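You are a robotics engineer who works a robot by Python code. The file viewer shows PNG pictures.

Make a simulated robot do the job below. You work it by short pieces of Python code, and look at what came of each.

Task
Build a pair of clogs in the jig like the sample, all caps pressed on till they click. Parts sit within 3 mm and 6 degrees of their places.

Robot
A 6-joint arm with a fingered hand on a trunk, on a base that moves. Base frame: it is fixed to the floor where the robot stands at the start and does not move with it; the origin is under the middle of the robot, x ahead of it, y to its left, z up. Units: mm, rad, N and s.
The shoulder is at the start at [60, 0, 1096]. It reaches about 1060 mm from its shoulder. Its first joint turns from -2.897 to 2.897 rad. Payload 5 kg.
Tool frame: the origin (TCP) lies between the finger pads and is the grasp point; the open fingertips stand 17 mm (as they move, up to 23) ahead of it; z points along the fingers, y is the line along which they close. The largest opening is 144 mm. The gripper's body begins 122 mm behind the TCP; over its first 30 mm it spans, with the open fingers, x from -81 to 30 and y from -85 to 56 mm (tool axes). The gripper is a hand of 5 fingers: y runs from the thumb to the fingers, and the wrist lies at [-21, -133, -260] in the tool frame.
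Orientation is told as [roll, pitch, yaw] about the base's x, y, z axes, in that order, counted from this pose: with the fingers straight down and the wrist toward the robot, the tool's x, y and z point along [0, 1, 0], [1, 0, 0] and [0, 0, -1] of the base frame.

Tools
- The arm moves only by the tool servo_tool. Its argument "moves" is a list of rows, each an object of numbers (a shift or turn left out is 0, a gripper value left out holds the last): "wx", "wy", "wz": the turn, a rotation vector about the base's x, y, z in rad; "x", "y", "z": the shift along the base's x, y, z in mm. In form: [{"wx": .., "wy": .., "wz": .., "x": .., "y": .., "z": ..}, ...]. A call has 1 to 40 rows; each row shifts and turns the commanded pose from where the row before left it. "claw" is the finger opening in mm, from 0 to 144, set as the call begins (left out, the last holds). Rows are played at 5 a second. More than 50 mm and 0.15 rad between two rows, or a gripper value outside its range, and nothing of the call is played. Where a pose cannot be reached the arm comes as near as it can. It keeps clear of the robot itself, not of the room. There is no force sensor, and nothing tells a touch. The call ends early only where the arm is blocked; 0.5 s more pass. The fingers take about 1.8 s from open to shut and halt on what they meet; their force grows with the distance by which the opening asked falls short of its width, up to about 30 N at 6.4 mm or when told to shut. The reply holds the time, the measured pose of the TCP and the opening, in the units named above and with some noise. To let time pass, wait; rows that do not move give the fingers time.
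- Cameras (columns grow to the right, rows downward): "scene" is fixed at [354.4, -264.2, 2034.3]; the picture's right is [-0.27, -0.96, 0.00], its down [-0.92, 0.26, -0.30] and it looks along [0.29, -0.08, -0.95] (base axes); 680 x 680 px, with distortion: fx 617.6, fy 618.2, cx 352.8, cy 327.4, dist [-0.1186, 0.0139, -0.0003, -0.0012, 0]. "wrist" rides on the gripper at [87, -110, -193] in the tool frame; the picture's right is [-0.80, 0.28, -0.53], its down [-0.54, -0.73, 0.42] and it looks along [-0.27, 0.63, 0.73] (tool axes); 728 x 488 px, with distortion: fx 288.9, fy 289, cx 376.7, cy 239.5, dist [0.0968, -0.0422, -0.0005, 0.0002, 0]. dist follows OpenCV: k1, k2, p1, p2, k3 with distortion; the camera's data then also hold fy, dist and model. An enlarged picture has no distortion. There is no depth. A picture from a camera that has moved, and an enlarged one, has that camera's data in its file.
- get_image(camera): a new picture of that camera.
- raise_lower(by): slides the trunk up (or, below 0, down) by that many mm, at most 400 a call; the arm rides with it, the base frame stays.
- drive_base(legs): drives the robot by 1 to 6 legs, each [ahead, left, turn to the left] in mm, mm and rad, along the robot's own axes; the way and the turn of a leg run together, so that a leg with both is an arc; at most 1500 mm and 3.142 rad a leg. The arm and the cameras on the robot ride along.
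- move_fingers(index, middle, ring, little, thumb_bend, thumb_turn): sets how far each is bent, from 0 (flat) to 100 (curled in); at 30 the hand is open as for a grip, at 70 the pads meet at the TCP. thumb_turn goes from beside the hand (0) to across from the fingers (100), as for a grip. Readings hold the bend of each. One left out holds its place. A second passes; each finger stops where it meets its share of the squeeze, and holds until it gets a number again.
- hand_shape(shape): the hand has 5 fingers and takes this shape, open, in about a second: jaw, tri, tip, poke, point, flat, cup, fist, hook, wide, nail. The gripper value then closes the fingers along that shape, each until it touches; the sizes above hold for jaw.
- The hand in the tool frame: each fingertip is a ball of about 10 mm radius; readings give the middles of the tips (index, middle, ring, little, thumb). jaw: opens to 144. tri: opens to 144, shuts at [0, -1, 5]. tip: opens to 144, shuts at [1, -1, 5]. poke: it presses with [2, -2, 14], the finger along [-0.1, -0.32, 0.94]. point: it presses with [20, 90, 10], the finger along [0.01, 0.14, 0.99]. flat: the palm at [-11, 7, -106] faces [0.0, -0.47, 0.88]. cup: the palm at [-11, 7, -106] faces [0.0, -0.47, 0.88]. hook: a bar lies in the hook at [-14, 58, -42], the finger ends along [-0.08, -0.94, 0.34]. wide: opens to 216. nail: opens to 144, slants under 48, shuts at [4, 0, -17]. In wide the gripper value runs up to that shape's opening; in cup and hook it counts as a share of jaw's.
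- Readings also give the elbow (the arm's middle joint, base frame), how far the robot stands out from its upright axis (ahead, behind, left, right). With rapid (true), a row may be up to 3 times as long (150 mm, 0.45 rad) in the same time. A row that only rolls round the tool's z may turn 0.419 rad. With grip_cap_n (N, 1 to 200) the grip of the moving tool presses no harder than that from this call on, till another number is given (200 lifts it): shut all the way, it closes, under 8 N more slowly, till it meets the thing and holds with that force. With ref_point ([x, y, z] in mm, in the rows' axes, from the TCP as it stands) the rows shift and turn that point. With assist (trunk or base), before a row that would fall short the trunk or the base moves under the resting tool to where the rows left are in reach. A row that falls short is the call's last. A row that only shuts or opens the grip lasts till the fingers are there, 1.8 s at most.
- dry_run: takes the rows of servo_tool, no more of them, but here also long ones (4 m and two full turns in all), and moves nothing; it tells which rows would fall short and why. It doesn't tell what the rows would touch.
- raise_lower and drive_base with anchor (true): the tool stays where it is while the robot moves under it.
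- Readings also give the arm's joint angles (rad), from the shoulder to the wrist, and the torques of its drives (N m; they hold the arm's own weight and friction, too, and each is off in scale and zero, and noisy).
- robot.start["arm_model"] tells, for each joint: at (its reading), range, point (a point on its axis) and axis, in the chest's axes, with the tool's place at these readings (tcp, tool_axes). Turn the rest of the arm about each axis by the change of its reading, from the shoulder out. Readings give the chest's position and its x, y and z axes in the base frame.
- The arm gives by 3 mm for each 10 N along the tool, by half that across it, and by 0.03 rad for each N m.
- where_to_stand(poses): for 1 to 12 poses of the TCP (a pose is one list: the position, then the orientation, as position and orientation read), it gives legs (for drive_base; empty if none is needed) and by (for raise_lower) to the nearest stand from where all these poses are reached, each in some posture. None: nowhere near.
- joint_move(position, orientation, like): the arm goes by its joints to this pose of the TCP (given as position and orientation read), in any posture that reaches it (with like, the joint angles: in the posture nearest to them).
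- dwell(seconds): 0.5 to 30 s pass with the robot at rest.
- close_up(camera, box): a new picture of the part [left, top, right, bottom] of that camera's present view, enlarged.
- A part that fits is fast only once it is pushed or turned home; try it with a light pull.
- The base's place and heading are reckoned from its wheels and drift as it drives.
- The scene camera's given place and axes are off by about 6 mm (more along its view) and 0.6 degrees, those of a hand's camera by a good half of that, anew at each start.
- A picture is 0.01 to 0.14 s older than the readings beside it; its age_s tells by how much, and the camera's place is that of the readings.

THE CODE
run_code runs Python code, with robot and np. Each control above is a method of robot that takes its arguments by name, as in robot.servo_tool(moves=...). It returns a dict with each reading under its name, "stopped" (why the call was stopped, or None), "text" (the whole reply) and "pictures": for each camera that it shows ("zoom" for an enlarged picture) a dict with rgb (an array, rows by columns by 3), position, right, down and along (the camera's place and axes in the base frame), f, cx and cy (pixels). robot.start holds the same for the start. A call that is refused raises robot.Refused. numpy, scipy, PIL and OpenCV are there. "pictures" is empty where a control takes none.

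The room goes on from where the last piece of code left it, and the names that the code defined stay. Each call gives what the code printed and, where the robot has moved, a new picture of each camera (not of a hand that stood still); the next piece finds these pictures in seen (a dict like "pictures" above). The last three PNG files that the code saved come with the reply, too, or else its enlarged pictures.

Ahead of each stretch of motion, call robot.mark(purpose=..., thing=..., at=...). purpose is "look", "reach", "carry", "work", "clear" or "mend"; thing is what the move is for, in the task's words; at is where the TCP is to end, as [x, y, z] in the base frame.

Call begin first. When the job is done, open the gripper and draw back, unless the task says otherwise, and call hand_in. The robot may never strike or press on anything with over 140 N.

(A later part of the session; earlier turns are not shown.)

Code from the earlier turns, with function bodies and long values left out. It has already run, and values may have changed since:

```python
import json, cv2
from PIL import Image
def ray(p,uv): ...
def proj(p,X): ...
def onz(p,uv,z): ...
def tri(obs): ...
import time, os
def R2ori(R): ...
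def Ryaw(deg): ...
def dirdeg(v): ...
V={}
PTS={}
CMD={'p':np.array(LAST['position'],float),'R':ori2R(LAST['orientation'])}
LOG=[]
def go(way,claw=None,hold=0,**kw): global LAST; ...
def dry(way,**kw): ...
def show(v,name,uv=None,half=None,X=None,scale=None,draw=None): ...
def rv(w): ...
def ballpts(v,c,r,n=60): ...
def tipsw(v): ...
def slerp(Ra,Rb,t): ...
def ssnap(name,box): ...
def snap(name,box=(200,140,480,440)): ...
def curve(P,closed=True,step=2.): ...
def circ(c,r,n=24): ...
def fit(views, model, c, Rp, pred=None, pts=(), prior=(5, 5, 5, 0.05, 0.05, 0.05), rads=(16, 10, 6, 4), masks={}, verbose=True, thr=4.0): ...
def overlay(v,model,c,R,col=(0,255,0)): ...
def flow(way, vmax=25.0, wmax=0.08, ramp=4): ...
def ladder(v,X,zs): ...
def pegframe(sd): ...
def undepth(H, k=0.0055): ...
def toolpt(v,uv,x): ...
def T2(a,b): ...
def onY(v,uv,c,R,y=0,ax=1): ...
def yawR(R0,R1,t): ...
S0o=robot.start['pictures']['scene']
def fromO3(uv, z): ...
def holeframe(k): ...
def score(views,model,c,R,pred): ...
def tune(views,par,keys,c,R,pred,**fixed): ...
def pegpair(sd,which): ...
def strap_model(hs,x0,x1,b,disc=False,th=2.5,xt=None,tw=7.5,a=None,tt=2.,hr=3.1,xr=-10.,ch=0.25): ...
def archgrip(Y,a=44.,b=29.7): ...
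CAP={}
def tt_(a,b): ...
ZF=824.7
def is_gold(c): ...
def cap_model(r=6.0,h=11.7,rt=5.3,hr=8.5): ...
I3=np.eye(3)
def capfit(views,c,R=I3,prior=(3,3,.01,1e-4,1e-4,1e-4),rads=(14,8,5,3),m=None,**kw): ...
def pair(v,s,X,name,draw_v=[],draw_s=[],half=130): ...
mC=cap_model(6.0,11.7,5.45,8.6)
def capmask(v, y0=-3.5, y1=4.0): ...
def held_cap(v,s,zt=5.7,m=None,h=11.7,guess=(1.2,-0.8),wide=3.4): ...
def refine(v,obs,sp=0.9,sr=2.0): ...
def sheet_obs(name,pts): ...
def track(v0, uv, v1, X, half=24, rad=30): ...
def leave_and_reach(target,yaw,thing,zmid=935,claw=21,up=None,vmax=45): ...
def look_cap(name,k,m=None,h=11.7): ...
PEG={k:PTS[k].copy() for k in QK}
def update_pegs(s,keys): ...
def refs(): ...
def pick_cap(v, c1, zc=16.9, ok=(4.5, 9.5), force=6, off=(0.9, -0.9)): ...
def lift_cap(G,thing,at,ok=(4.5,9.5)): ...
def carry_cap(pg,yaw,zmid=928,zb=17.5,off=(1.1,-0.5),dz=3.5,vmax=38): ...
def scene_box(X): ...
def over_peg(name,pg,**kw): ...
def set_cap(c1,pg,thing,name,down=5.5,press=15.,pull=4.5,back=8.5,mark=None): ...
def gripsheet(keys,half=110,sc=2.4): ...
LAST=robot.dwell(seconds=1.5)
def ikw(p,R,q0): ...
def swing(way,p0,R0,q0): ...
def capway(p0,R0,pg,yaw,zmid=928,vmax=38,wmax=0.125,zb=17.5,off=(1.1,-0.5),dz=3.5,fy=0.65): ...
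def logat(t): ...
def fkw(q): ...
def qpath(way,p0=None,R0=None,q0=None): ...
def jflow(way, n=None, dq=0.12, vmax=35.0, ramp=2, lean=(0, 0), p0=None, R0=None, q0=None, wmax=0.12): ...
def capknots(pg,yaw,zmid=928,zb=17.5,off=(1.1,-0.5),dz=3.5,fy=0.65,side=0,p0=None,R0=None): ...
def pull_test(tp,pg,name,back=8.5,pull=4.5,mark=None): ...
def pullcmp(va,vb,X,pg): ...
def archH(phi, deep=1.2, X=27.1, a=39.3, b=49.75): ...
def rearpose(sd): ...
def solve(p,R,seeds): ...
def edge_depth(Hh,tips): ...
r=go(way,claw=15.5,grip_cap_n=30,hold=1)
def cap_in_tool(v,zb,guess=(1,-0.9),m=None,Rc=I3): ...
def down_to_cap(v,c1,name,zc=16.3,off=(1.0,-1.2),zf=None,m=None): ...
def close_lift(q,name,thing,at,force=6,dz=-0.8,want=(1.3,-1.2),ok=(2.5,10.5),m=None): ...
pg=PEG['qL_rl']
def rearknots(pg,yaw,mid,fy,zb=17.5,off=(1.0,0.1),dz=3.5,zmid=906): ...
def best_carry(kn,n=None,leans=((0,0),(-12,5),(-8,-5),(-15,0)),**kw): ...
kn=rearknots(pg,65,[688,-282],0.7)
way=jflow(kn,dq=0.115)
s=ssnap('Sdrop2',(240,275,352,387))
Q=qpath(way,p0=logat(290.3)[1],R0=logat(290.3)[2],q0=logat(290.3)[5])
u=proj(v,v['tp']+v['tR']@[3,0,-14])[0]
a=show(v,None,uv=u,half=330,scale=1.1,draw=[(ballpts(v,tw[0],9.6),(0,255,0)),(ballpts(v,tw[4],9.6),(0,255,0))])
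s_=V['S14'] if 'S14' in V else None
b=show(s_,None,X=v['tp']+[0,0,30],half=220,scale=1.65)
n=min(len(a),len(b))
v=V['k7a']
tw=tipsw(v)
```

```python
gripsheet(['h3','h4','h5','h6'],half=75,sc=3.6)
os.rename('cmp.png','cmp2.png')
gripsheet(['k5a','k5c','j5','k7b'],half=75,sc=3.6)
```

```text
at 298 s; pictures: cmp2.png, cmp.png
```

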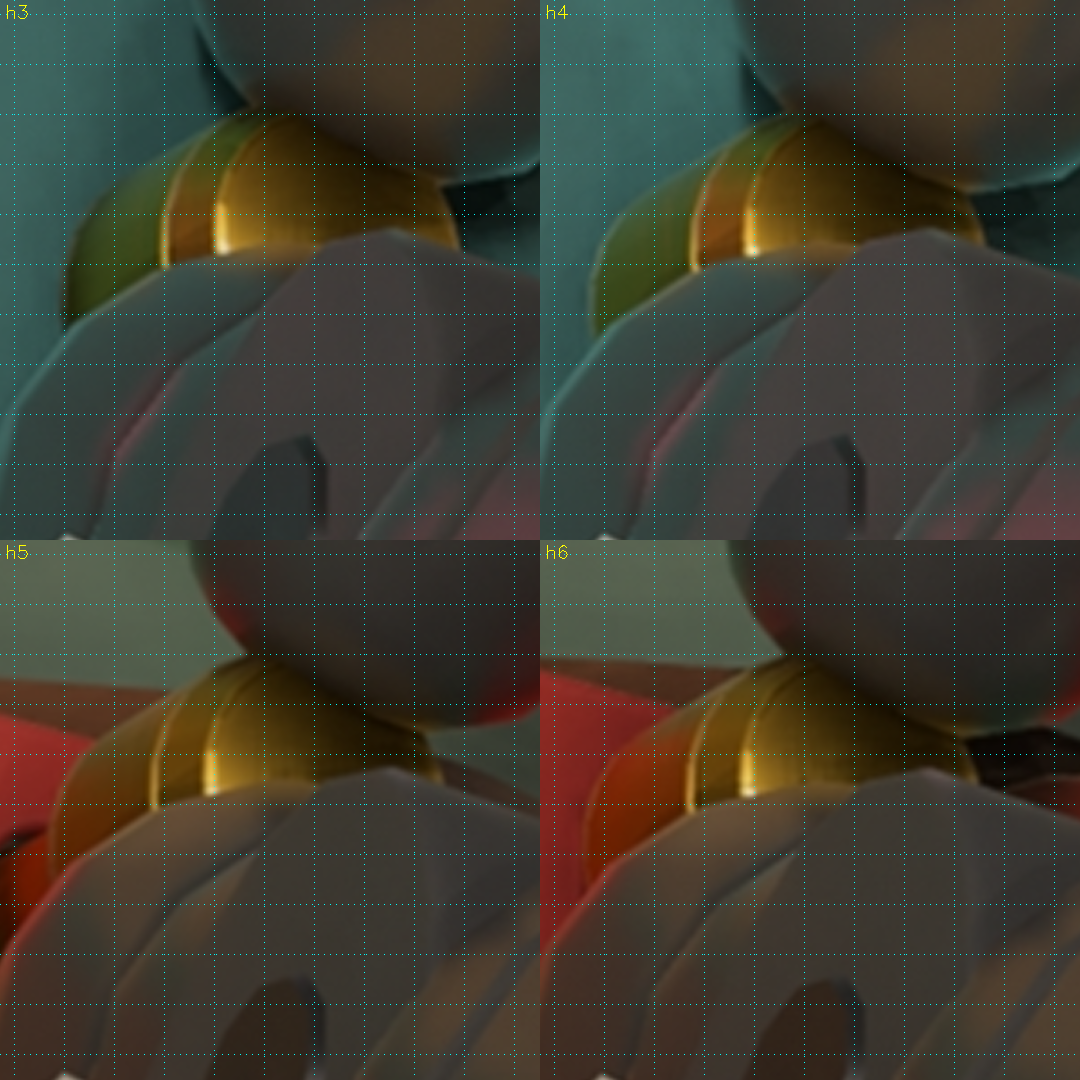

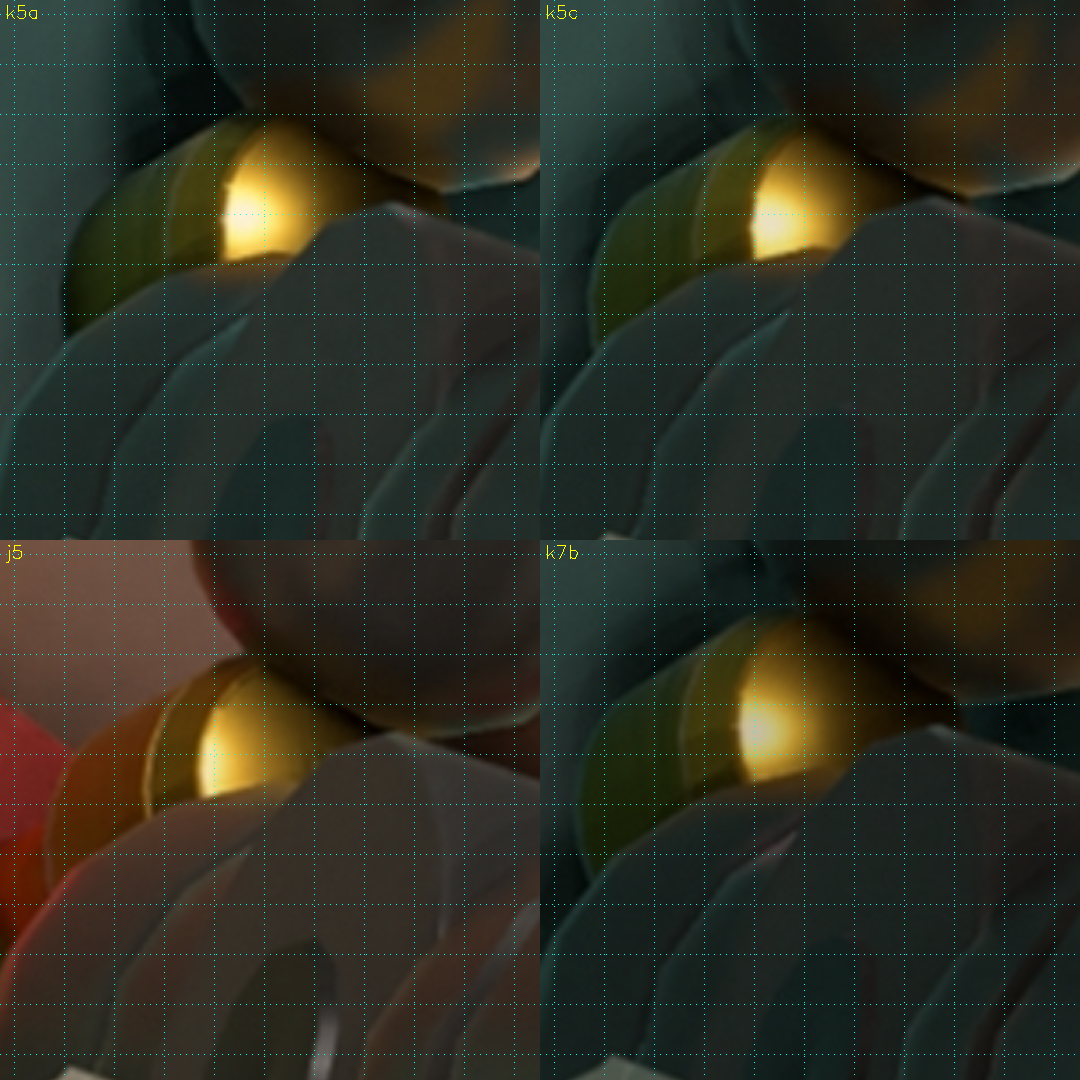

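```python
tg=CAP['g4']*[1,1,0]+[0,0,ZF+36];gR=Ryaw(65)
p0,R0=CMD['p'].copy(),CMD['R'].copy()
way=flow([(p0+[-4,22,18],None,20),(np.array([800,-190,915.]),gR),(tg+[-14,-18,32],gR),(tg,gR,16)],vmax=46,wmax=0.12,ramp=2)
print(len(way),dry(way+[(tg-[0,0,22],None)])[:25])
robot.mark(purpose='reach',thing='gold cap at the back of the tray',at=(tg-[0,0,21]).tolist())
r=go(way,claw=17,grip_cap_n=30);print(r['fingertips'],r['joint angles'])
v,c1=look_cap('k8','g4')
vf=snap('fl2',(290,150,440,290))
show(v,'cmp',X=c1+[0,0,5],half=240,scale=1.5,draw=[overlay(v,mC,c1,I3)])
```

```text
15 every row is in reach
fin
t 301.6 cmd [939.4  -7.3 860.7] meas-cmd [1.2 2.2 0.5] [ 1. -4.  1.] open 18.1 stop None tq [-1.6, -42.31, 0.45, -10.51, 2.55, -0.1, 0.16]
[[1.0, 18.1, 6.1], [-12.4, -5.2, -66.6], [-34.7, -10.0, -78.4], [-51.2, -12.0, -88.4], [0.1, -19.7, 4.1]] [-0.246, 0.892, 0.0, 0.908, 0.281, 1.148, -1.443]
fit [938.98  -6.82 824.7 ] rpy [ 0. -0.  0.] n [45] inl 0.91 sd [0.08 0.1  0.01] [0.01 0.01 0.01]
cap off [-0.37  0.49 -0.  ] in tool [-1.56 -0.51 36.72] view-cmd [-1.68  1.58  0.72]
at 302 s; pictures: scene, wrist, cmp.png
```

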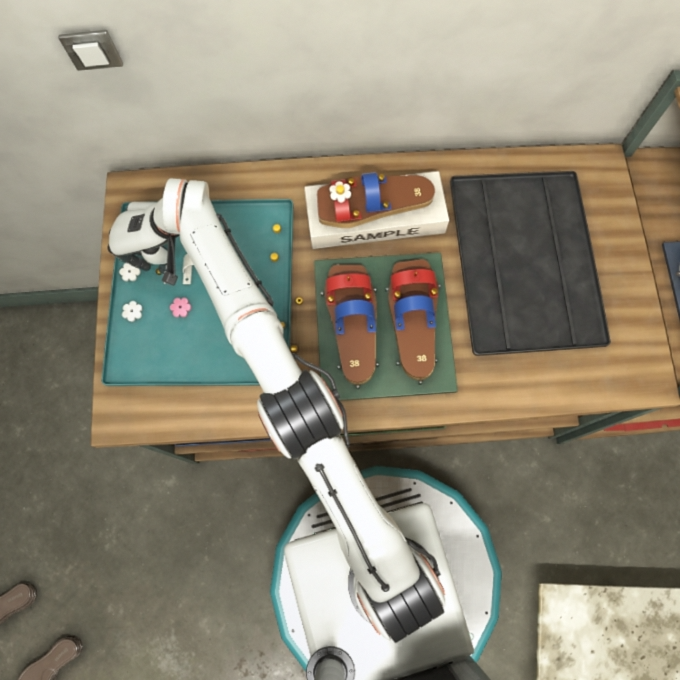

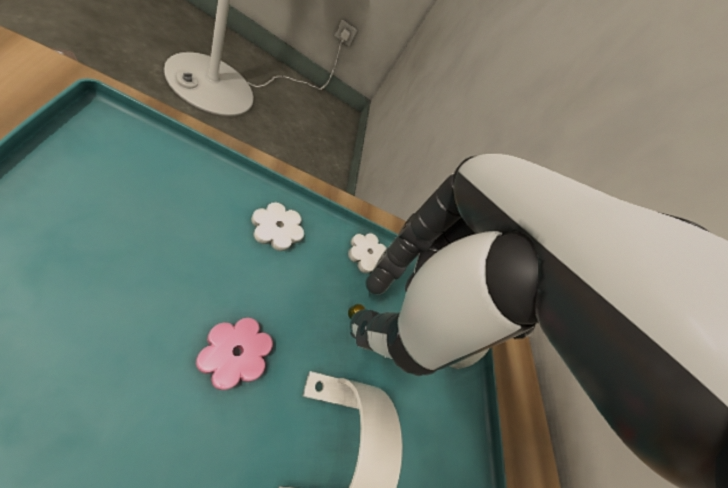

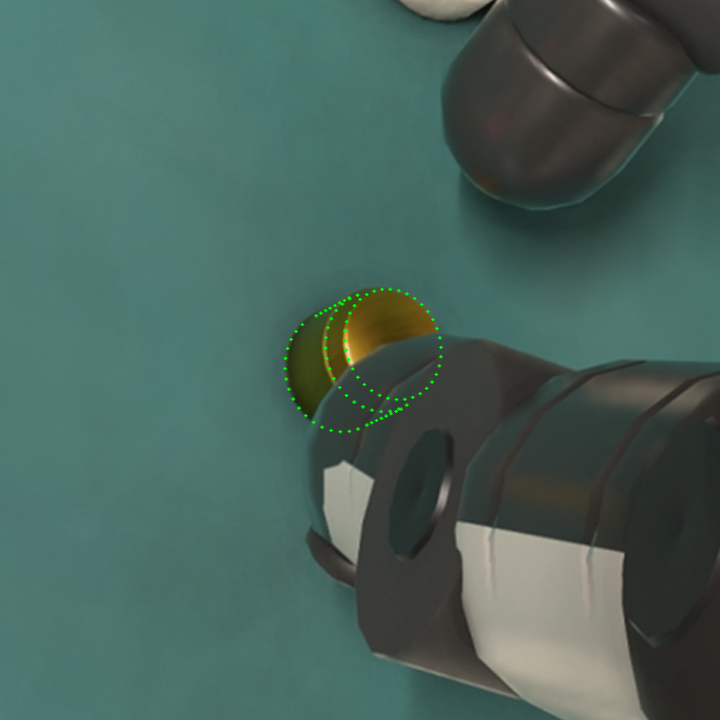

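```python
print('h3',cap_in_tool(V['h3'],17.3))
va,q=down_to_cap(v,c1,'k8a',zc=17.6,off=(0.3,-1.2))
def seat_close(q,name,dz=-3.0,force=6,want=0.55,m=None,hold=4):
    d=np.array([np.clip(q[0]-want,-1.8,1.8),np.clip(q[1]+1.2,-1.8,1.8)*0.6,0]);G=CMD['p']+CMD['R']@d
    r=go([(G+[0,0,-0.3],None),(G+[0,0,dz],None,1.4)])
    r=go([],claw=0,grip_cap_n=force,hold=hold);print(r['fingertips'][0],r['fingertips'][4])
    vb=snap(name,(310,260,430,340));q=cap_in_tool(vb,17.3,m=m);print('cap in tool',q.round(2));return vb,q
vb,q=seat_close(q,'k8b')
gripsheet(['k8a','k8b','h3','k7b'],half=75,sc=3.6)
```

```text
h3 [ 0.55 -1.14 17.3 ]
t 302.9 cmd [941.4  -7.4 842.3] meas-cmd [-1.   0.4 -0.9] [ 1. -4.  1.] open 18.2 stop None tq [-1.56, -41.92, 0.91, -9.73, 2.53, -0.1, 0.0]
cap in tool [ 0.64 -0.82 17.3 ] [1.0, 18.1, 6.1] [0.1, -19.7, 4.1]
t 303.6 cmd [941.4  -7.2 839.3] meas-cmd [-1.   0.5  1.8] [ 3. -5.  1.] open 18.6 stop None tq [-2.1, -38.82, 0.88, -8.86, 2.21, -0.05, 0.08]
t 305.3 cmd [941.4  -7.2 839.3] meas-cmd [-0.6  1.5  2.6] [ 5. -3. -0.] open 7.8 stop None tq [-0.2, -37.48, 0.48, -8.44, 1.49, -0.18, -0.11]
[2.5, 12.2, 5.8] [0.2, -15.7, 4.6]
cap in tool [ 0.33 -0.7  17.3 ]
at 305 s; pictures: scene, wrist, cmp.png
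```

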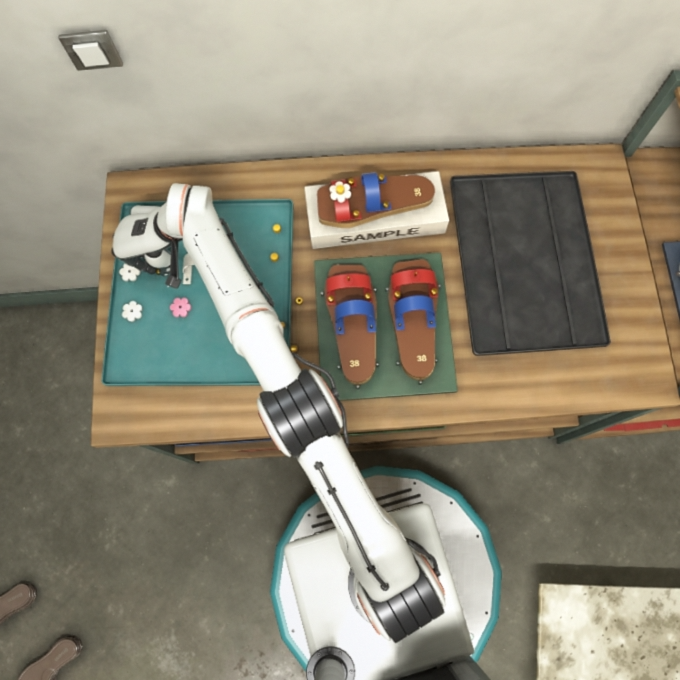

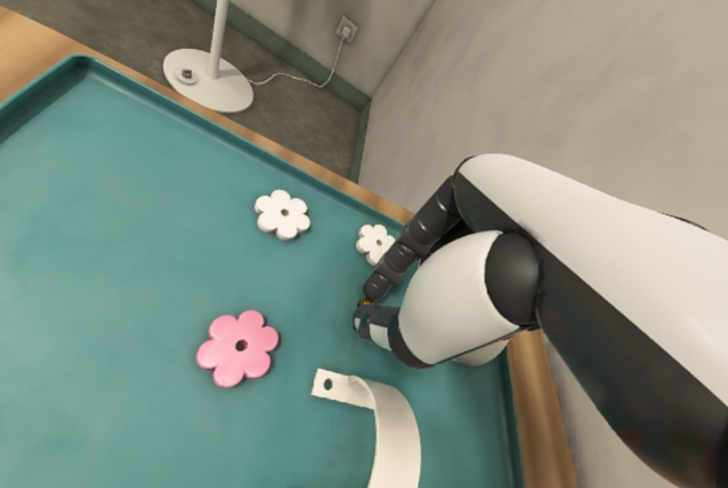

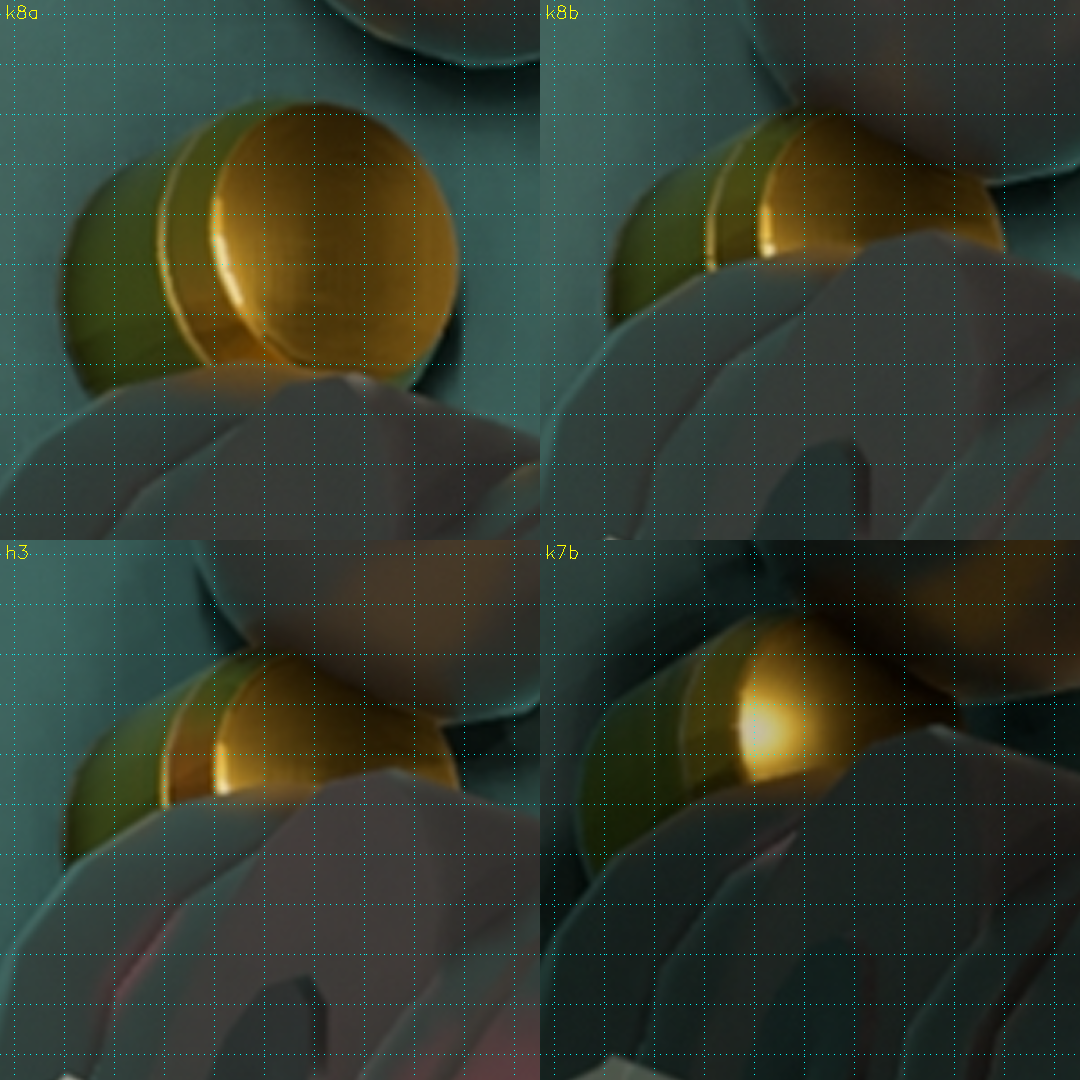

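```python
pg=PEG['qL_rl']
def lift2(name,thing,at,m=None,h=12.):
    robot.mark(purpose='carry',thing=thing,at=list(map(float,at)));G=CMD['p']
    r=go([(G+[0,0,5],None,1.7),(G+[0,0,h],None,3.5)]);print(r['fingertips'][0],r['fingertips'][4])
    vb=snap(name,(310,260,430,340));q=cap_in_tool(vb,17.3,m=m);print('cap in tool',q.round(2));return vb,q
vb,q=lift2('k8c','gold cap',pg+[0,0,21])
gripsheet(['k8b','k8c'],half=75,sc=3.6)
p0=CMD['p'];tR=Ryaw(65);tp=pg+[0,0,21.4]-tR@[0.3,0.1,0]
kn=[(p0+[-14,-16,24],None,14),(np.array([815,-165,893.]),tR),(np.array([702,-305,905.]),tR),(tp+[-8,11,9],tR,18),(tp,tR,9)]
way=jflow(kn,dq=0.06,vmax=27);print(swing(way,CMD['p'],CMD['R'],LAST['joint angles']))
```

```text
t 306.6 cmd [941.4  -7.2 851.3] meas-cmd [-1.  -0.4 -0.4] [ 1. -2. -1.] open 7.7 stop None tq [-1.09, -41.34, 0.39, -10.58, 2.48, -0.03, 0.19]
[2.5, 12.2, 5.8] [0.2, -15.7, 4.6]
cap in tool [ 0.47 -1.15 17.3 ]
(26, array([98., 31., 31.]), np.float64(0.06))
at 307 s; pictures: scene, wrist, cmp.png
```

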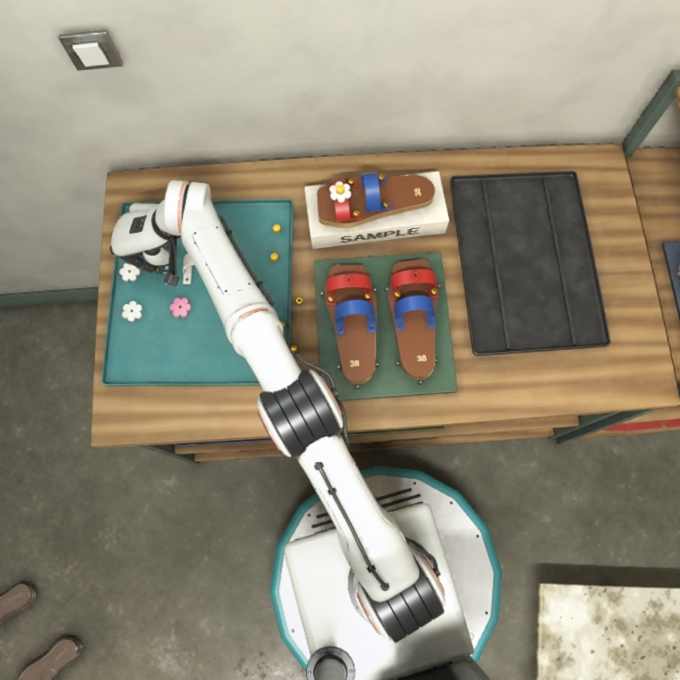

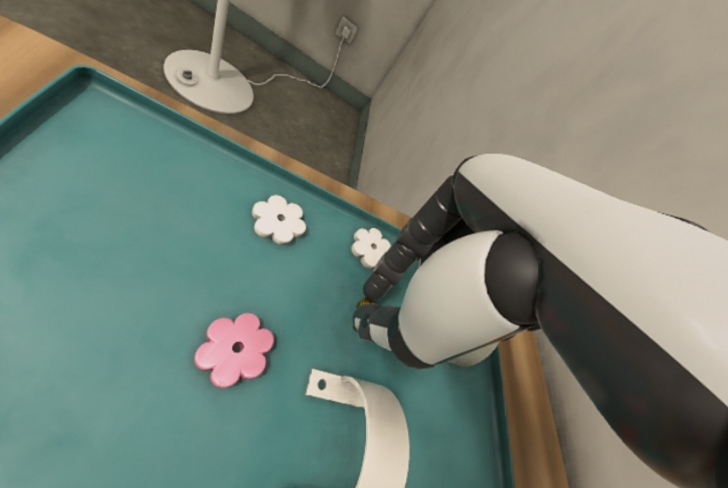

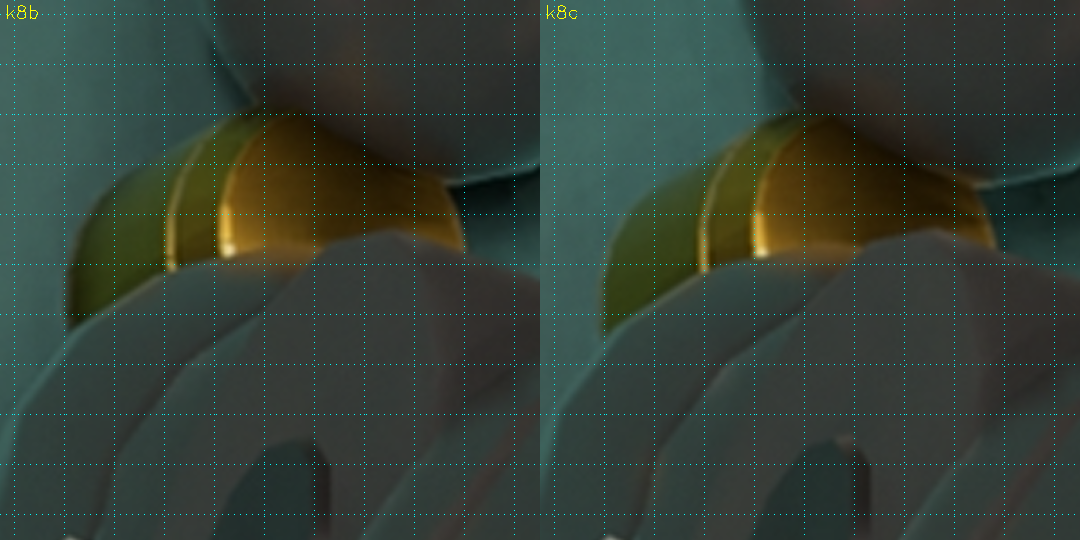

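```python
kn=[(p0+[-14,-16,14],None,12),(np.array([815,-165,872.]),tR),(np.array([704,-298,903.]),tR),(tp+[-8,11,9],tR,18),(tp,tR,9)]
way=jflow(kn,dq=0.055,vmax=25);print(swing(way,CMD['p'],CMD['R'],LAST['joint angles']))
r=go(way);print(len(way),r['fingertips'],r['joint angles']);assert r['opening']>2
def over_peg2(name,pg,m=None,zb=17.5):
    m=m or mC
    v=snap(name,(310,255,430,335));s=ssnap('S'+name,scene_box(pg))
    q=cap_in_tool(v,17.3,m=m);c0=v['tp']+v['tR']@q;c0[2]=CMD['p'][2]-zb;print('wrist: in tool',q.round(2),'cap-peg',(c0-pg).round(2))
    ty=CMD['R'][:,1];mk={s['name']:lambda P,e:(np.abs(P@ty-0.6)<2.8)|((P[:,2]<1)&(P@ty>-2)&(P@ty<3))}
    try: c1,_=capfit([s],c0,masks=mk,m=m,rads=(10,6,4,4),prior=(1.2,1.0,.01,1e-4,1e-4,1e-4))
    except ValueError: c1=c0;print('not seen by the scene camera')
    print('cap - peg',(c1-pg).round(2));pb=(circ(pg-[0,0,8],2.2)[0],(255,0,255))
    pair(v,s,c1+[0,0,4],'cmp2',half=110,draw_v=[refs(),overlay(v,m,c1,I3),pb],draw_s=[refs(),overlay(s,m,c1,I3),pb])
    return v,s,c1
v,s,c1=over_peg2('l8',pg)
gripsheet(['k8c','l8'],half=75,sc=3.6)
```

```text
(28, array([90., 25., 29.]), np.float64(0.05))
t 312.9 cmd [ 704.2 -341.2  893.8] meas-cmd [-1.9 -0.1  0.3] [-1.  3. -1.] open 0.1 stop None tq [-1.73, -25.15, 0.0, -9.65, 2.86, 0.89, 0.01]
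28 [[1.8, 6.1, 6.4], [-11.8, -2.9, -83.3], [-36.2, -5.8, -93.4], [-52.4, -6.8, -99.6], [-0.4, -9.4, 4.2]] [0.34, 0.187, 0.0, 1.909, 0.372, 1.295, -2.19]
Traceback (most recent call last):
  File "code144", line 3, in <module>
    r=go(way);print(len(way),r['fingertips'],r['joint angles']);assert r['opening']>2
                                                                       ^^^^^^^^^^^^^^
AssertionError
at 313 s; pictures: scene, wrist
```

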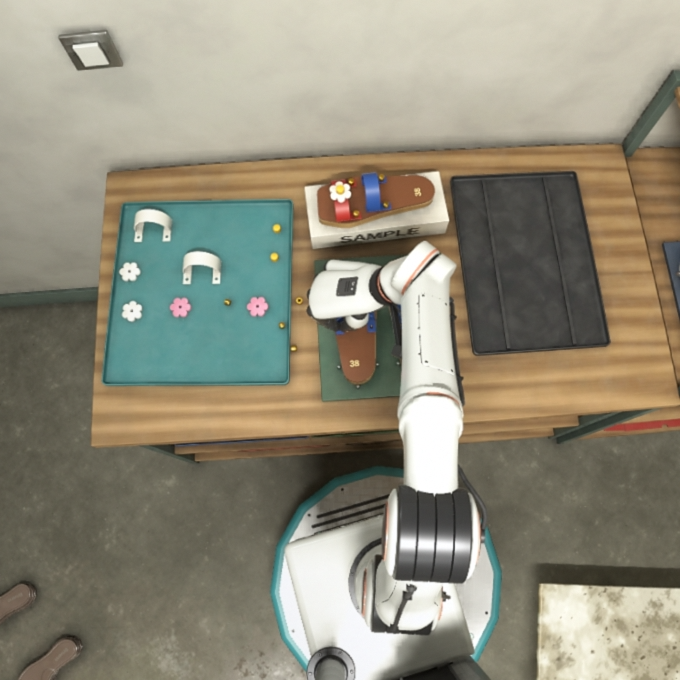

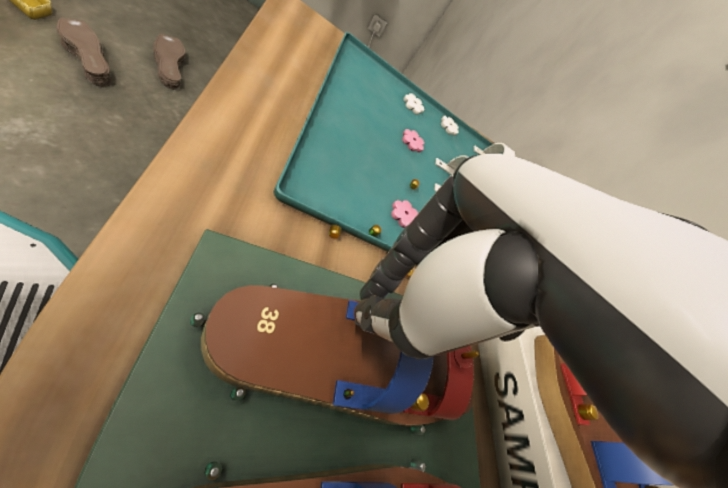

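```python
s=ssnap('Sdrop3',(180,250,292,362));v=snap('drop4',(385,155,445,215))
u=proj(s,onz(S0o,(227.5,302),830))[0]
a=show(s,None,uv=u,half=90,scale=3.5);b=cv2.resize(v['rgb'],(630,630))
Image.fromarray(np.hstack([a[:630,:630],b])).save('cmp.png')
for i,w in enumerate(way[:18]): print('g4',round((i+1)*0.2+0.25,2),w[0].round(0))
l=logat(200.0);w3=capway(l[1],l[2],PTS['qR_fr'],86.5,940)
for i,w in enumerate(w3[:18]): print('g3',round((i+1)*0.2+0.25,2),w[0].round(0))
for l in LOG:
    if 142<l[0]<150 or 161<l[0]<169 or 178<l[0]<186: print(l[0],l[1].round(0))
```

```text
g4 0.45 [939. -10. 855.]
g4 0.65 [934. -16. 862.]
g4 0.85 [928. -23. 865.]
g4 1.05 [921. -31. 866.]
g4 1.25 [914. -40. 867.]
g4 1.45 [906. -49. 868.]
g4 1.65 [898. -60. 868.]
g4 1.85 [889. -71. 869.]
g4 2.05 [880. -82. 869.]
g4 2.25 [871. -94. 869.]
g4 2.45 [ 861. -107.  869.]
g4 2.65 [ 851. -120.  870.]
g4 2.85 [ 840. -134.  870.]
g4 3.05 [ 829. -148.  871.]
g4 3.25 [ 817. -163.  872.]
g4 3.45 [ 805. -177.  873.]
g4 3.65 [ 791. -191.  876.]
g4 3.85 [ 777. -206.  880.]
g3 0.45 [879.  -4. 861.]
g3 0.65 [878.  -9. 875.]
g3 0.85 [875. -18. 885.]
g3 1.05 [872. -31. 894.]
g3 1.25 [867. -50. 902.]
g3 1.45 [860. -73. 910.]
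g3 1.65 [853. -99. 917.]
g3 1.85 [ 845. -128.  924.]
g3 2.05 [ 837. -159.  930.]
g3 2.25 [ 828. -190.  934.]
g3 2.45 [ 819. -221.  937.]
g3 2.65 [ 811. -251.  939.]
g3 2.85 [ 802. -279.  940.]
g3 3.05 [ 792. -310.  940.]
g3 3.25 [ 781. -344.  939.]
g3 3.45 [ 768. -381.  938.]
g3 3.65 [ 756. -417.  937.]
g3 3.85 [ 744. -450.  935.]
142.3 [ 858. -214.  840.]
144.1 [ 858. -214.  840.]
145.8 [ 858. -214.  850.]
148.3 [ 770. -342.  894.]
149.6 [ 770. -341.  885.]
161.3 [832. -90. 842.]
162.8 [832. -90. 842.]
164.0 [832. -90. 854.]
167.3 [ 755. -413.  894.]
168.7 [ 755. -414.  885.]
178.5 [ 662. -180.  841.]
180.0 [ 662. -180.  841.]
181.1 [ 662. -180.  853.]
184.1 [ 743. -472.  894.]
185.6 [ 743. -473.  885.]
at 313 s; pictures: cmp.png
```

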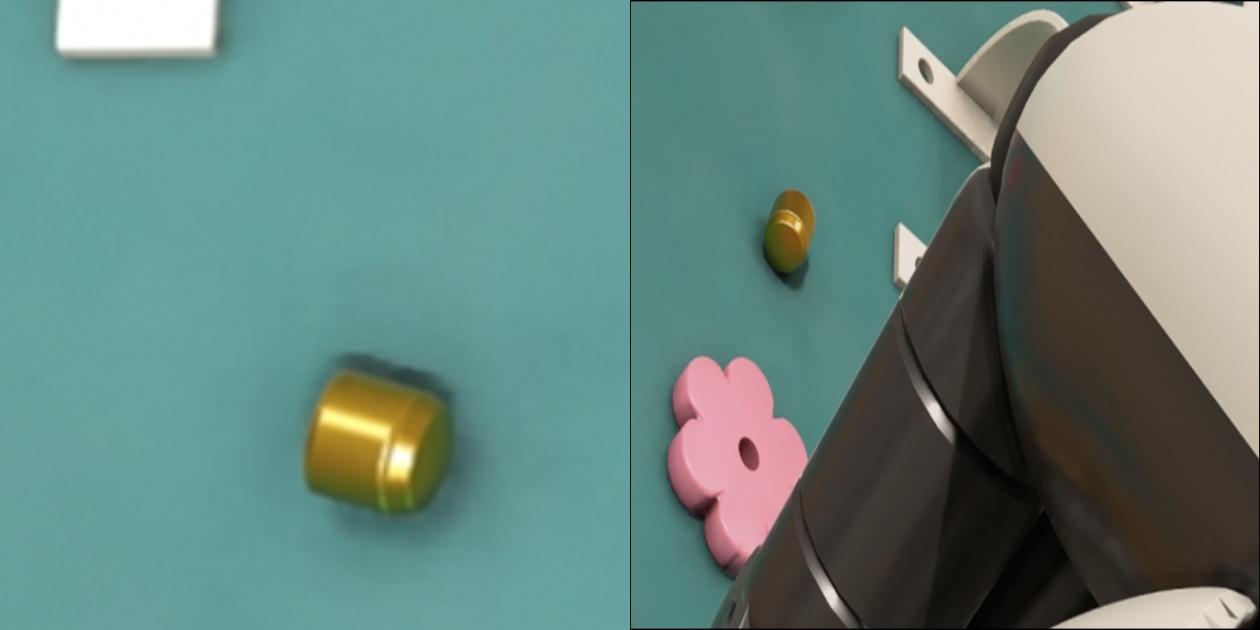

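```python
def cap_any(r=6.0,h=11.7,rt=5.3,hr=8.5,rh=2.75):
    top=circ([0,0,h],rt,36);ring=circ([0,0,hr],r-0.1,36);bot=circ([0,0,0.1],r-0.1,36);hole=circ([0,0,0],rh,20)
    def m(v,c,R):
        cam=R.T@(v['position']-c);cam=cam/np.linalg.norm(cam);d=cam[:2]/np.linalg.norm(cam[:2]);L=[]
        k=np.ones(36,bool) if cam[2]>0.1 else top[0][:,:2]@d>0.25*rt+(9*rt if cam[2]<-0.85 else 0)
        L.append((top[0][k],top[1][k]))
        k=np.ones(36,bool) if cam[2]<-0.1 else bot[0][:,:2]@d>0.1*r
        L.append((bot[0][k],bot[1][k]))
        if cam[2]<-0.3: L.append(hole)
        k=ring[0][:,:2]@d>(-0.2*r if cam[2]>0.3 else 0.1*r);L.append((ring[0][k],ring[1][k]))
        for sg in (1,-1):
            e=sg*r*np.array([-d[1],d[0]]);L.append(curve([[*e,1],[*e,hr]],False,1.))
        return np.vstack([l[0] for l in L]),np.vstack([l[1] for l in L])
    return m
mA=cap_any()
def lyingR(yaw):
    # cap axes: z from the open to the closed end; the open end points along the tool's x at this yaw
    x=Ryaw(yaw)[:,0];z=-x;y=np.array([0,0,1.]);return np.c_[np.cross(y,z),y,z]
s3_=V['Sdrop3'];s2_=V['Sdrop2']
u=proj(s3_,onz(S0o,(227.5,302),830))[0];R4=lyingR(-27)
m4=onz(s3_,u+(np.array([378,442])-315)/3.5,ZF+6);c4,R4=fit([s3_],mA,m4-R4[:,2]*5.85,R4,is_gold,prior=(2,2,.01,1e-4,1e-4,.15),rads=(10,6,4,4),thr=2.5)
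R7=lyingR(-15);m7=onz(s2_,(323,434),828);c7,R7=fit([s2_,V['drop3'],V['drop2']],mA,m7-R7[:,2]*5.85,R7,is_gold,prior=(2,2,3,1e-4,1e-4,.1),rads=(16,10,6,4),thr=2.5)
R3=np.diag([1.,-1,-1]);c3,R3=fit([s2_,V['drop1'],V['drop2']],mA,onz(s2_,(354,151),833),R3,is_gold,prior=(2,2,3,1e-4,1e-4,1e-4),rads=(20,12,6,4),thr=2.5)
ims=[]
for v_,c_,R_ in [(s3_,c4,R4),(s2_,c7,R7),(V['drop3'],c7,R7),(s2_,c3,R3),(V['drop1'],c3,R3),(V['drop2'],c3,R3)]:
    h=45 if v_['cam']=='scene' else 100
    ims.append(show(v_,None,X=c_+R_[:,2]*5.85,half=h,scale=180/h,draw=[overlay(v_,mA,c_,R_)])[:358,:358])
Image.fromarray(np.vstack([np.hstack(ims[:3]),np.hstack(ims[3:])])).save('cmp.png')
for n,c_,R_ in [('g4',c4,R4),('g7',c7,R7)]: print(n,'mid',(c_+R_[:,2]*5.85).round(1),'yaw',dirdeg(-R_[:,2])-90)
print('g3 rim',c3)
```

```text
fit [ 835.3  -129.69  830.7 ] rpy [ 90.    -0.   -32.26] n [80] inl 0.46 sd [0.2  0.14 0.01] [0.01 0.01 1.42]
fit [ 701.37 -239.03  829.56] rpy [ 90.    -0.   -16.15] n [61, 84, 0] inl 0.58 sd [0.14 0.12 0.26] [0.01 0.01 0.84]
fit [ 796.73 -278.93  830.36] rpy [180.  -0.  -0.] n [88, 91, 74] inl 0.52 sd [0.12 0.04 0.17] [0.01 0.01 0.01]
g4 mid [ 832.2 -134.6  830.7] yaw -32.258798534543836
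g7 mid [ 699.7 -244.6  829.6] yaw -16.15139659140341
g3 rim [ 796.73 -278.93  830.36]
at 313 s; pictures: cmp.png
```

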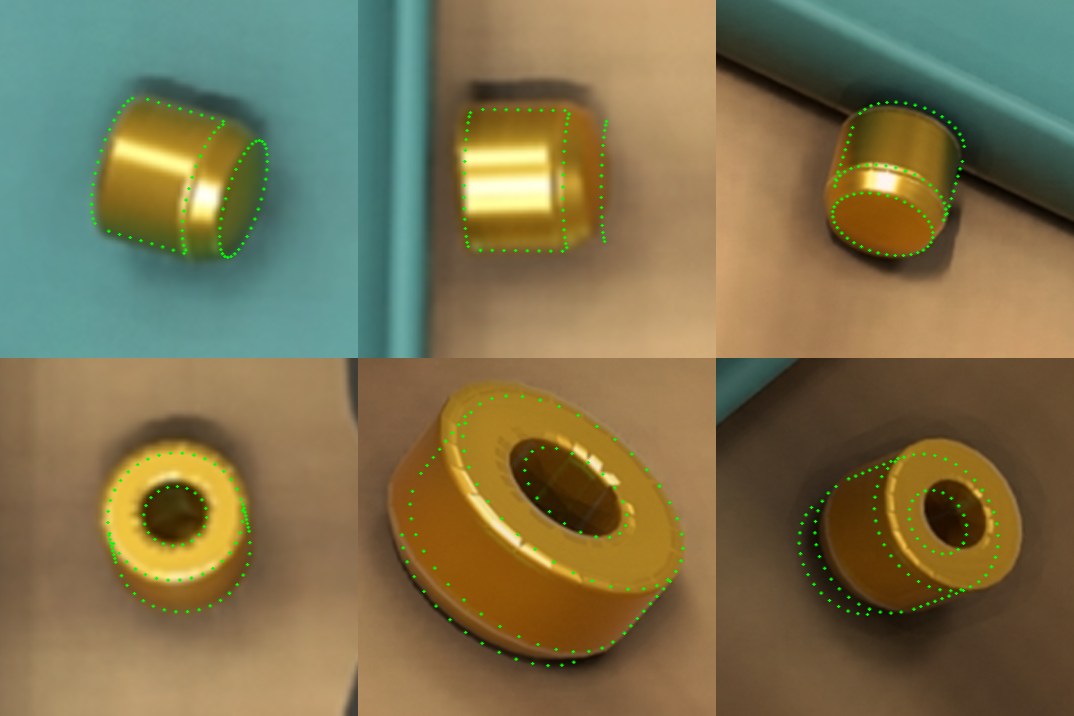

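```python
def tile_uv(v_,c_,R_,xy):
    h=45 if v_['cam']=='scene' else 100
    return proj(v_,c_+R_[:,2]*5.85)[0]+(np.array(xy)%358-180)/(180/h)
o3=[(s2_,tile_uv(s2_,c3,R3,(175,512))),(V['drop1'],tile_uv(V['drop1'],c3,R3,(566,487))),(V['drop2'],tile_uv(V['drop2'],c3,R3,(955,513)))]
print(tri(o3),tri(o3[:2]),tri([o3[0],o3[2]]))
o7=[(s2_,tile_uv(s2_,c7,R7,(597,178))),(V['drop3'],tile_uv(V['drop3'],c7,R7,(884,223)))]
print(tri(o7))
v_=V['drop2'];Image.fromarray(v_['rgb']).save('cmp2.png');print(v_['rgb'].shape)
show(s2_,'cmp',uv=np.array([320,434.]),half=60,scale=7)
```

```text
(array([ 796.59, -278.9 ,  831.61]), [0.1, 1.0, 0.9]) (array([ 797.19, -278.71,  829.7 ]), [0.4, 0.4]) (array([ 796.28, -278.83,  833.19]), [0.3, 0.3])
(array([ 698.8 , -249.51,  828.6 ]), [0.0, 0.0])
(464, 1022, 3)
at 313 s; pictures: cmp2.png, cmp.png
```

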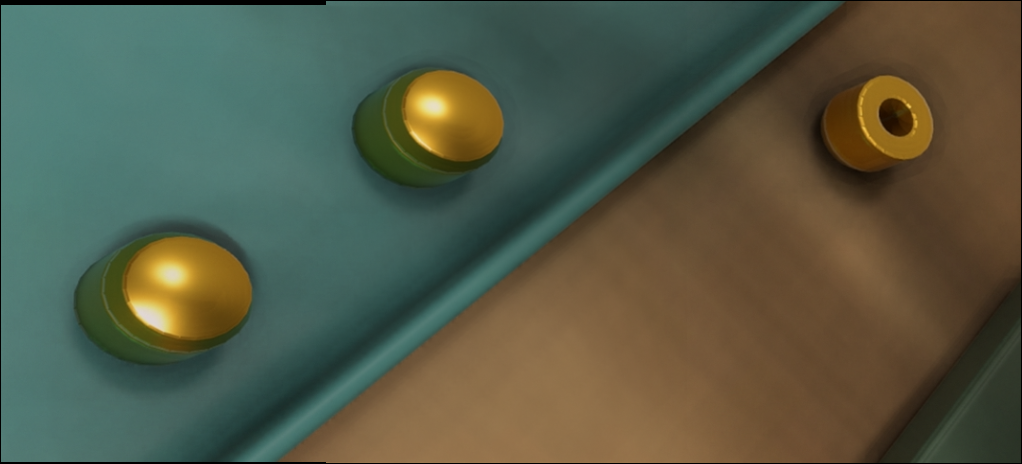

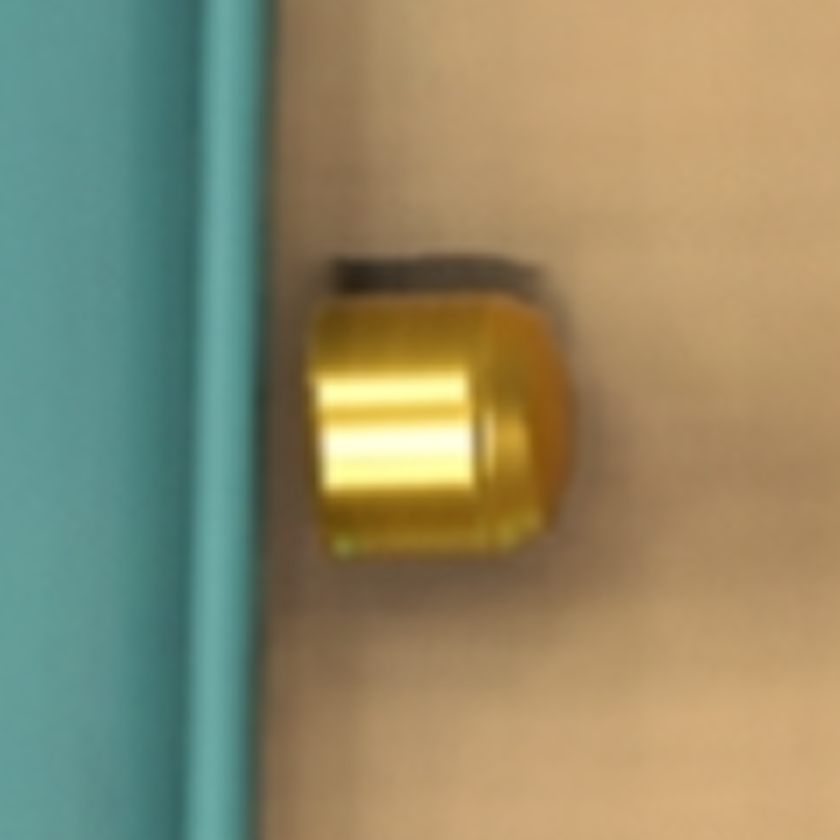

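```python
def plane_of(v_,a,b):
    o,d1=ray(v_,a);o,d2=ray(v_,b);n=np.cross(d1,d2);return o,n/np.linalg.norm(n)
o,n=plane_of(s2_,(320+(272-420)/7,374),(320+(255-420)/7,494))
def hit(v_,uv):
    o2,d=ray(v_,uv);return o2+d*((o-o2)@n)/(d@n)
print('top edge',[hit(V['drop2'],uv).round(1) for uv in [(283,460),(560,235),(843,3)]])
print('foot',[hit(V['drop3'],uv).round(1) for uv in [(2,70),(300,211),(505,305)]])
U1,W1=np.array([0.966,-0.259,0]),np.array([0.259,0.966,0]);O1=np.array([721,-222.3,0])
def UW(u,w,z=0): return O1+u*U1+w*W1+[0,0,z]
def tiltR(yaw,phi): return Ryaw(yaw)@rv([0,-np.radians(phi),0])
print(tiltR(-15,56)@[87,-110,-193])
q=np.array([-0.3,0,0,2.2,-0.9,0.5,1.0])
for nm,p,yaw,phis in [('g4',np.array([832,-134.6,842]),-32,(0,-10,-18,-30)),('A',UW(55,115,840),-15,(20,40,56)),('g7',np.array([699,-247,838]),-16,(0,-8,-15)),('B',UW(-15,60,840),-15,(0,20,40,56)),('g3',np.array([796.6,-279,838]),-15,(0,-10)),('C',UW(-15,125,840),-15,(-30,-20,0,30,56))]:
    for ph in phis:
        q_,e=ikw(p,tiltR(yaw,ph),q);print(nm,ph,q_.round(2),round(e,1))
```

```text
top edge [array([ 710.3, -238.4,  833.7]), array([ 750. , -248.9,  833.7]), array([ 806.4, -263.7,  832.9])]
foot [array([ 663. , -224.7,  822.3]), array([ 724.8, -241. ,  822.2]), array([ 772.2, -253.7,  823.2])]
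[-52.25 230.01  35.8 ]
g4 0 [-0.43  0.42  0.    1.73 -1.04  0.91  1.28] 0.0
g4 -10 [-0.38  0.34  0.    1.87 -1.02  0.66  1.48] 0.0
g4 -18 [-0.34  0.29  0.    1.97 -1.07  0.46  1.7 ] 0.0
g4 -30 [-0.27  0.25  0.    2.1  -1.66  0.21  2.49] 0.0
A 20 [-0.53  0.47  0.    1.68 -1.18  1.09  0.92] 0.0
A 40 [-0.63  0.68  0.    1.45 -1.41  1.5   0.66] 0.0
A 56 [-0.68  0.86  0.    1.27 -1.63  1.8   0.41] 0.0
g7 0 [-0.22 -0.03  0.    2.33 -0.98  0.45  1.13] 0.0
g7 -8 [-0.13 -0.06  0.    2.38 -0.73  0.26  1.  ] 0.0
g7 -15 [-0.04 -0.08  0.    2.42 -0.02  0.12  0.38] 0.0
B 0 [-0.41  0.09  0.    2.18 -1.04  0.59  1.24] 0.0
B 20 [-0.56  0.25  0.    1.99 -1.22  1.04  1.05] 0.0
B 40 [-0.66  0.46  0.    1.8  -1.41  1.44  0.82] 0.0
B 56 [-0.72  0.64  0.    1.65 -1.6   1.73  0.6 ] 0.0
g3 0 [-0.1   0.2   0.    2.05 -0.78  0.4   0.84] 0.0
g3 -10 [-0.    0.18  0.    2.1  -0.19  0.23  0.39] 0.0
C -30 [-0.28  0.09  0.    2.32 -0.31 -0.1   1.1 ] 0.0
C -20 [-0.36  0.1   0.    2.24 -1.04  0.19  1.64] 0.0
C 0 [-0.52  0.2   0.    2.05 -1.05  0.69  1.28] 0.0
C 30 [-0.69  0.48  0.    1.71 -1.3   1.35  0.89] 0.0
C 56 [-0.77  0.78  0.    1.41 -1.61  1.85  0.48] 0.0
at 313 s; pictures: none, as the robot has not moved
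```

```python
PC=np.array([0.7,-1.0,4.9]);ZT=822.
R4=lyingR(-30);c4=np.array([835.3,-129.7,ZF+6])
gR=tiltR(-30,-18);P4=c4+R4[:,2]*5.5;P4[2]=ZF+12.3
gp=P4-gR@PC;hov=gp-gR[:,2]*18
p0,R0=CMD['p'].copy(),CMD['R'].copy()
kn=[(p0+[-2,24,16],None,20),(np.array([770,-225,905.]),slerp(R0,gR,0.5)),(hov+[-8,-12,24],gR),(hov,gR,14)]
way=jflow(kn,dq=0.3,vmax=42,wmax=0.135);print(len(way),dry(way+[(gp,None)])[:25])
robot.mark(purpose='mend',thing='fallen gold cap in the tray',at=gp.tolist())
r=go(way,claw=19,grip_cap_n=30);print(r['fingertips'],r['joint angles'])
v=snap('p1',(300,250,420,370))
c_,R_=fit([v],mA,c4,R4,is_gold,prior=(3,3,.01,1e-4,1e-4,.1),rads=(20,14,8,5,3),thr=2.5)
print(c_-c4,dirdeg(-R_[:,2])-90,'view-cmd',v['tp']-v['cp'])
show(v,'cmp',X=c_,half=240,scale=1.7,draw=[overlay(v,mA,c_,R_)])
```

```text
21 every row is in reach
fin
t 317.6 cmd [ 829.5 -141.7  858.6] meas-cmd [ 0.4  3.4 -0.3] [-4.  1. -4.] open 19.4 stop None tq [-0.97, -28.27, 0.4, -9.74, -1.38, -0.72, -0.02]
[[0.8, 19.3, 5.1], [-12.0, -4.3, -67.6], [-35.3, -10.4, -77.9], [-51.4, -11.2, -87.3], [-0.2, -21.2, 4.8]] [-0.323, 0.251, 0.0, 1.976, -0.984, 0.459, 1.573]
fit [ 833.01 -129.74  830.7 ] rpy [ 90.     0.   -32.46] n [19] inl 0.89 sd [0.17 0.12 0.01] [0.01 0.01 1.79]
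[-2.29 -0.04 -0.  ] -32.456983397093026 view-cmd [0.22 1.95 1.41]
at 318 s; pictures: scene, wrist, cmp.png
```

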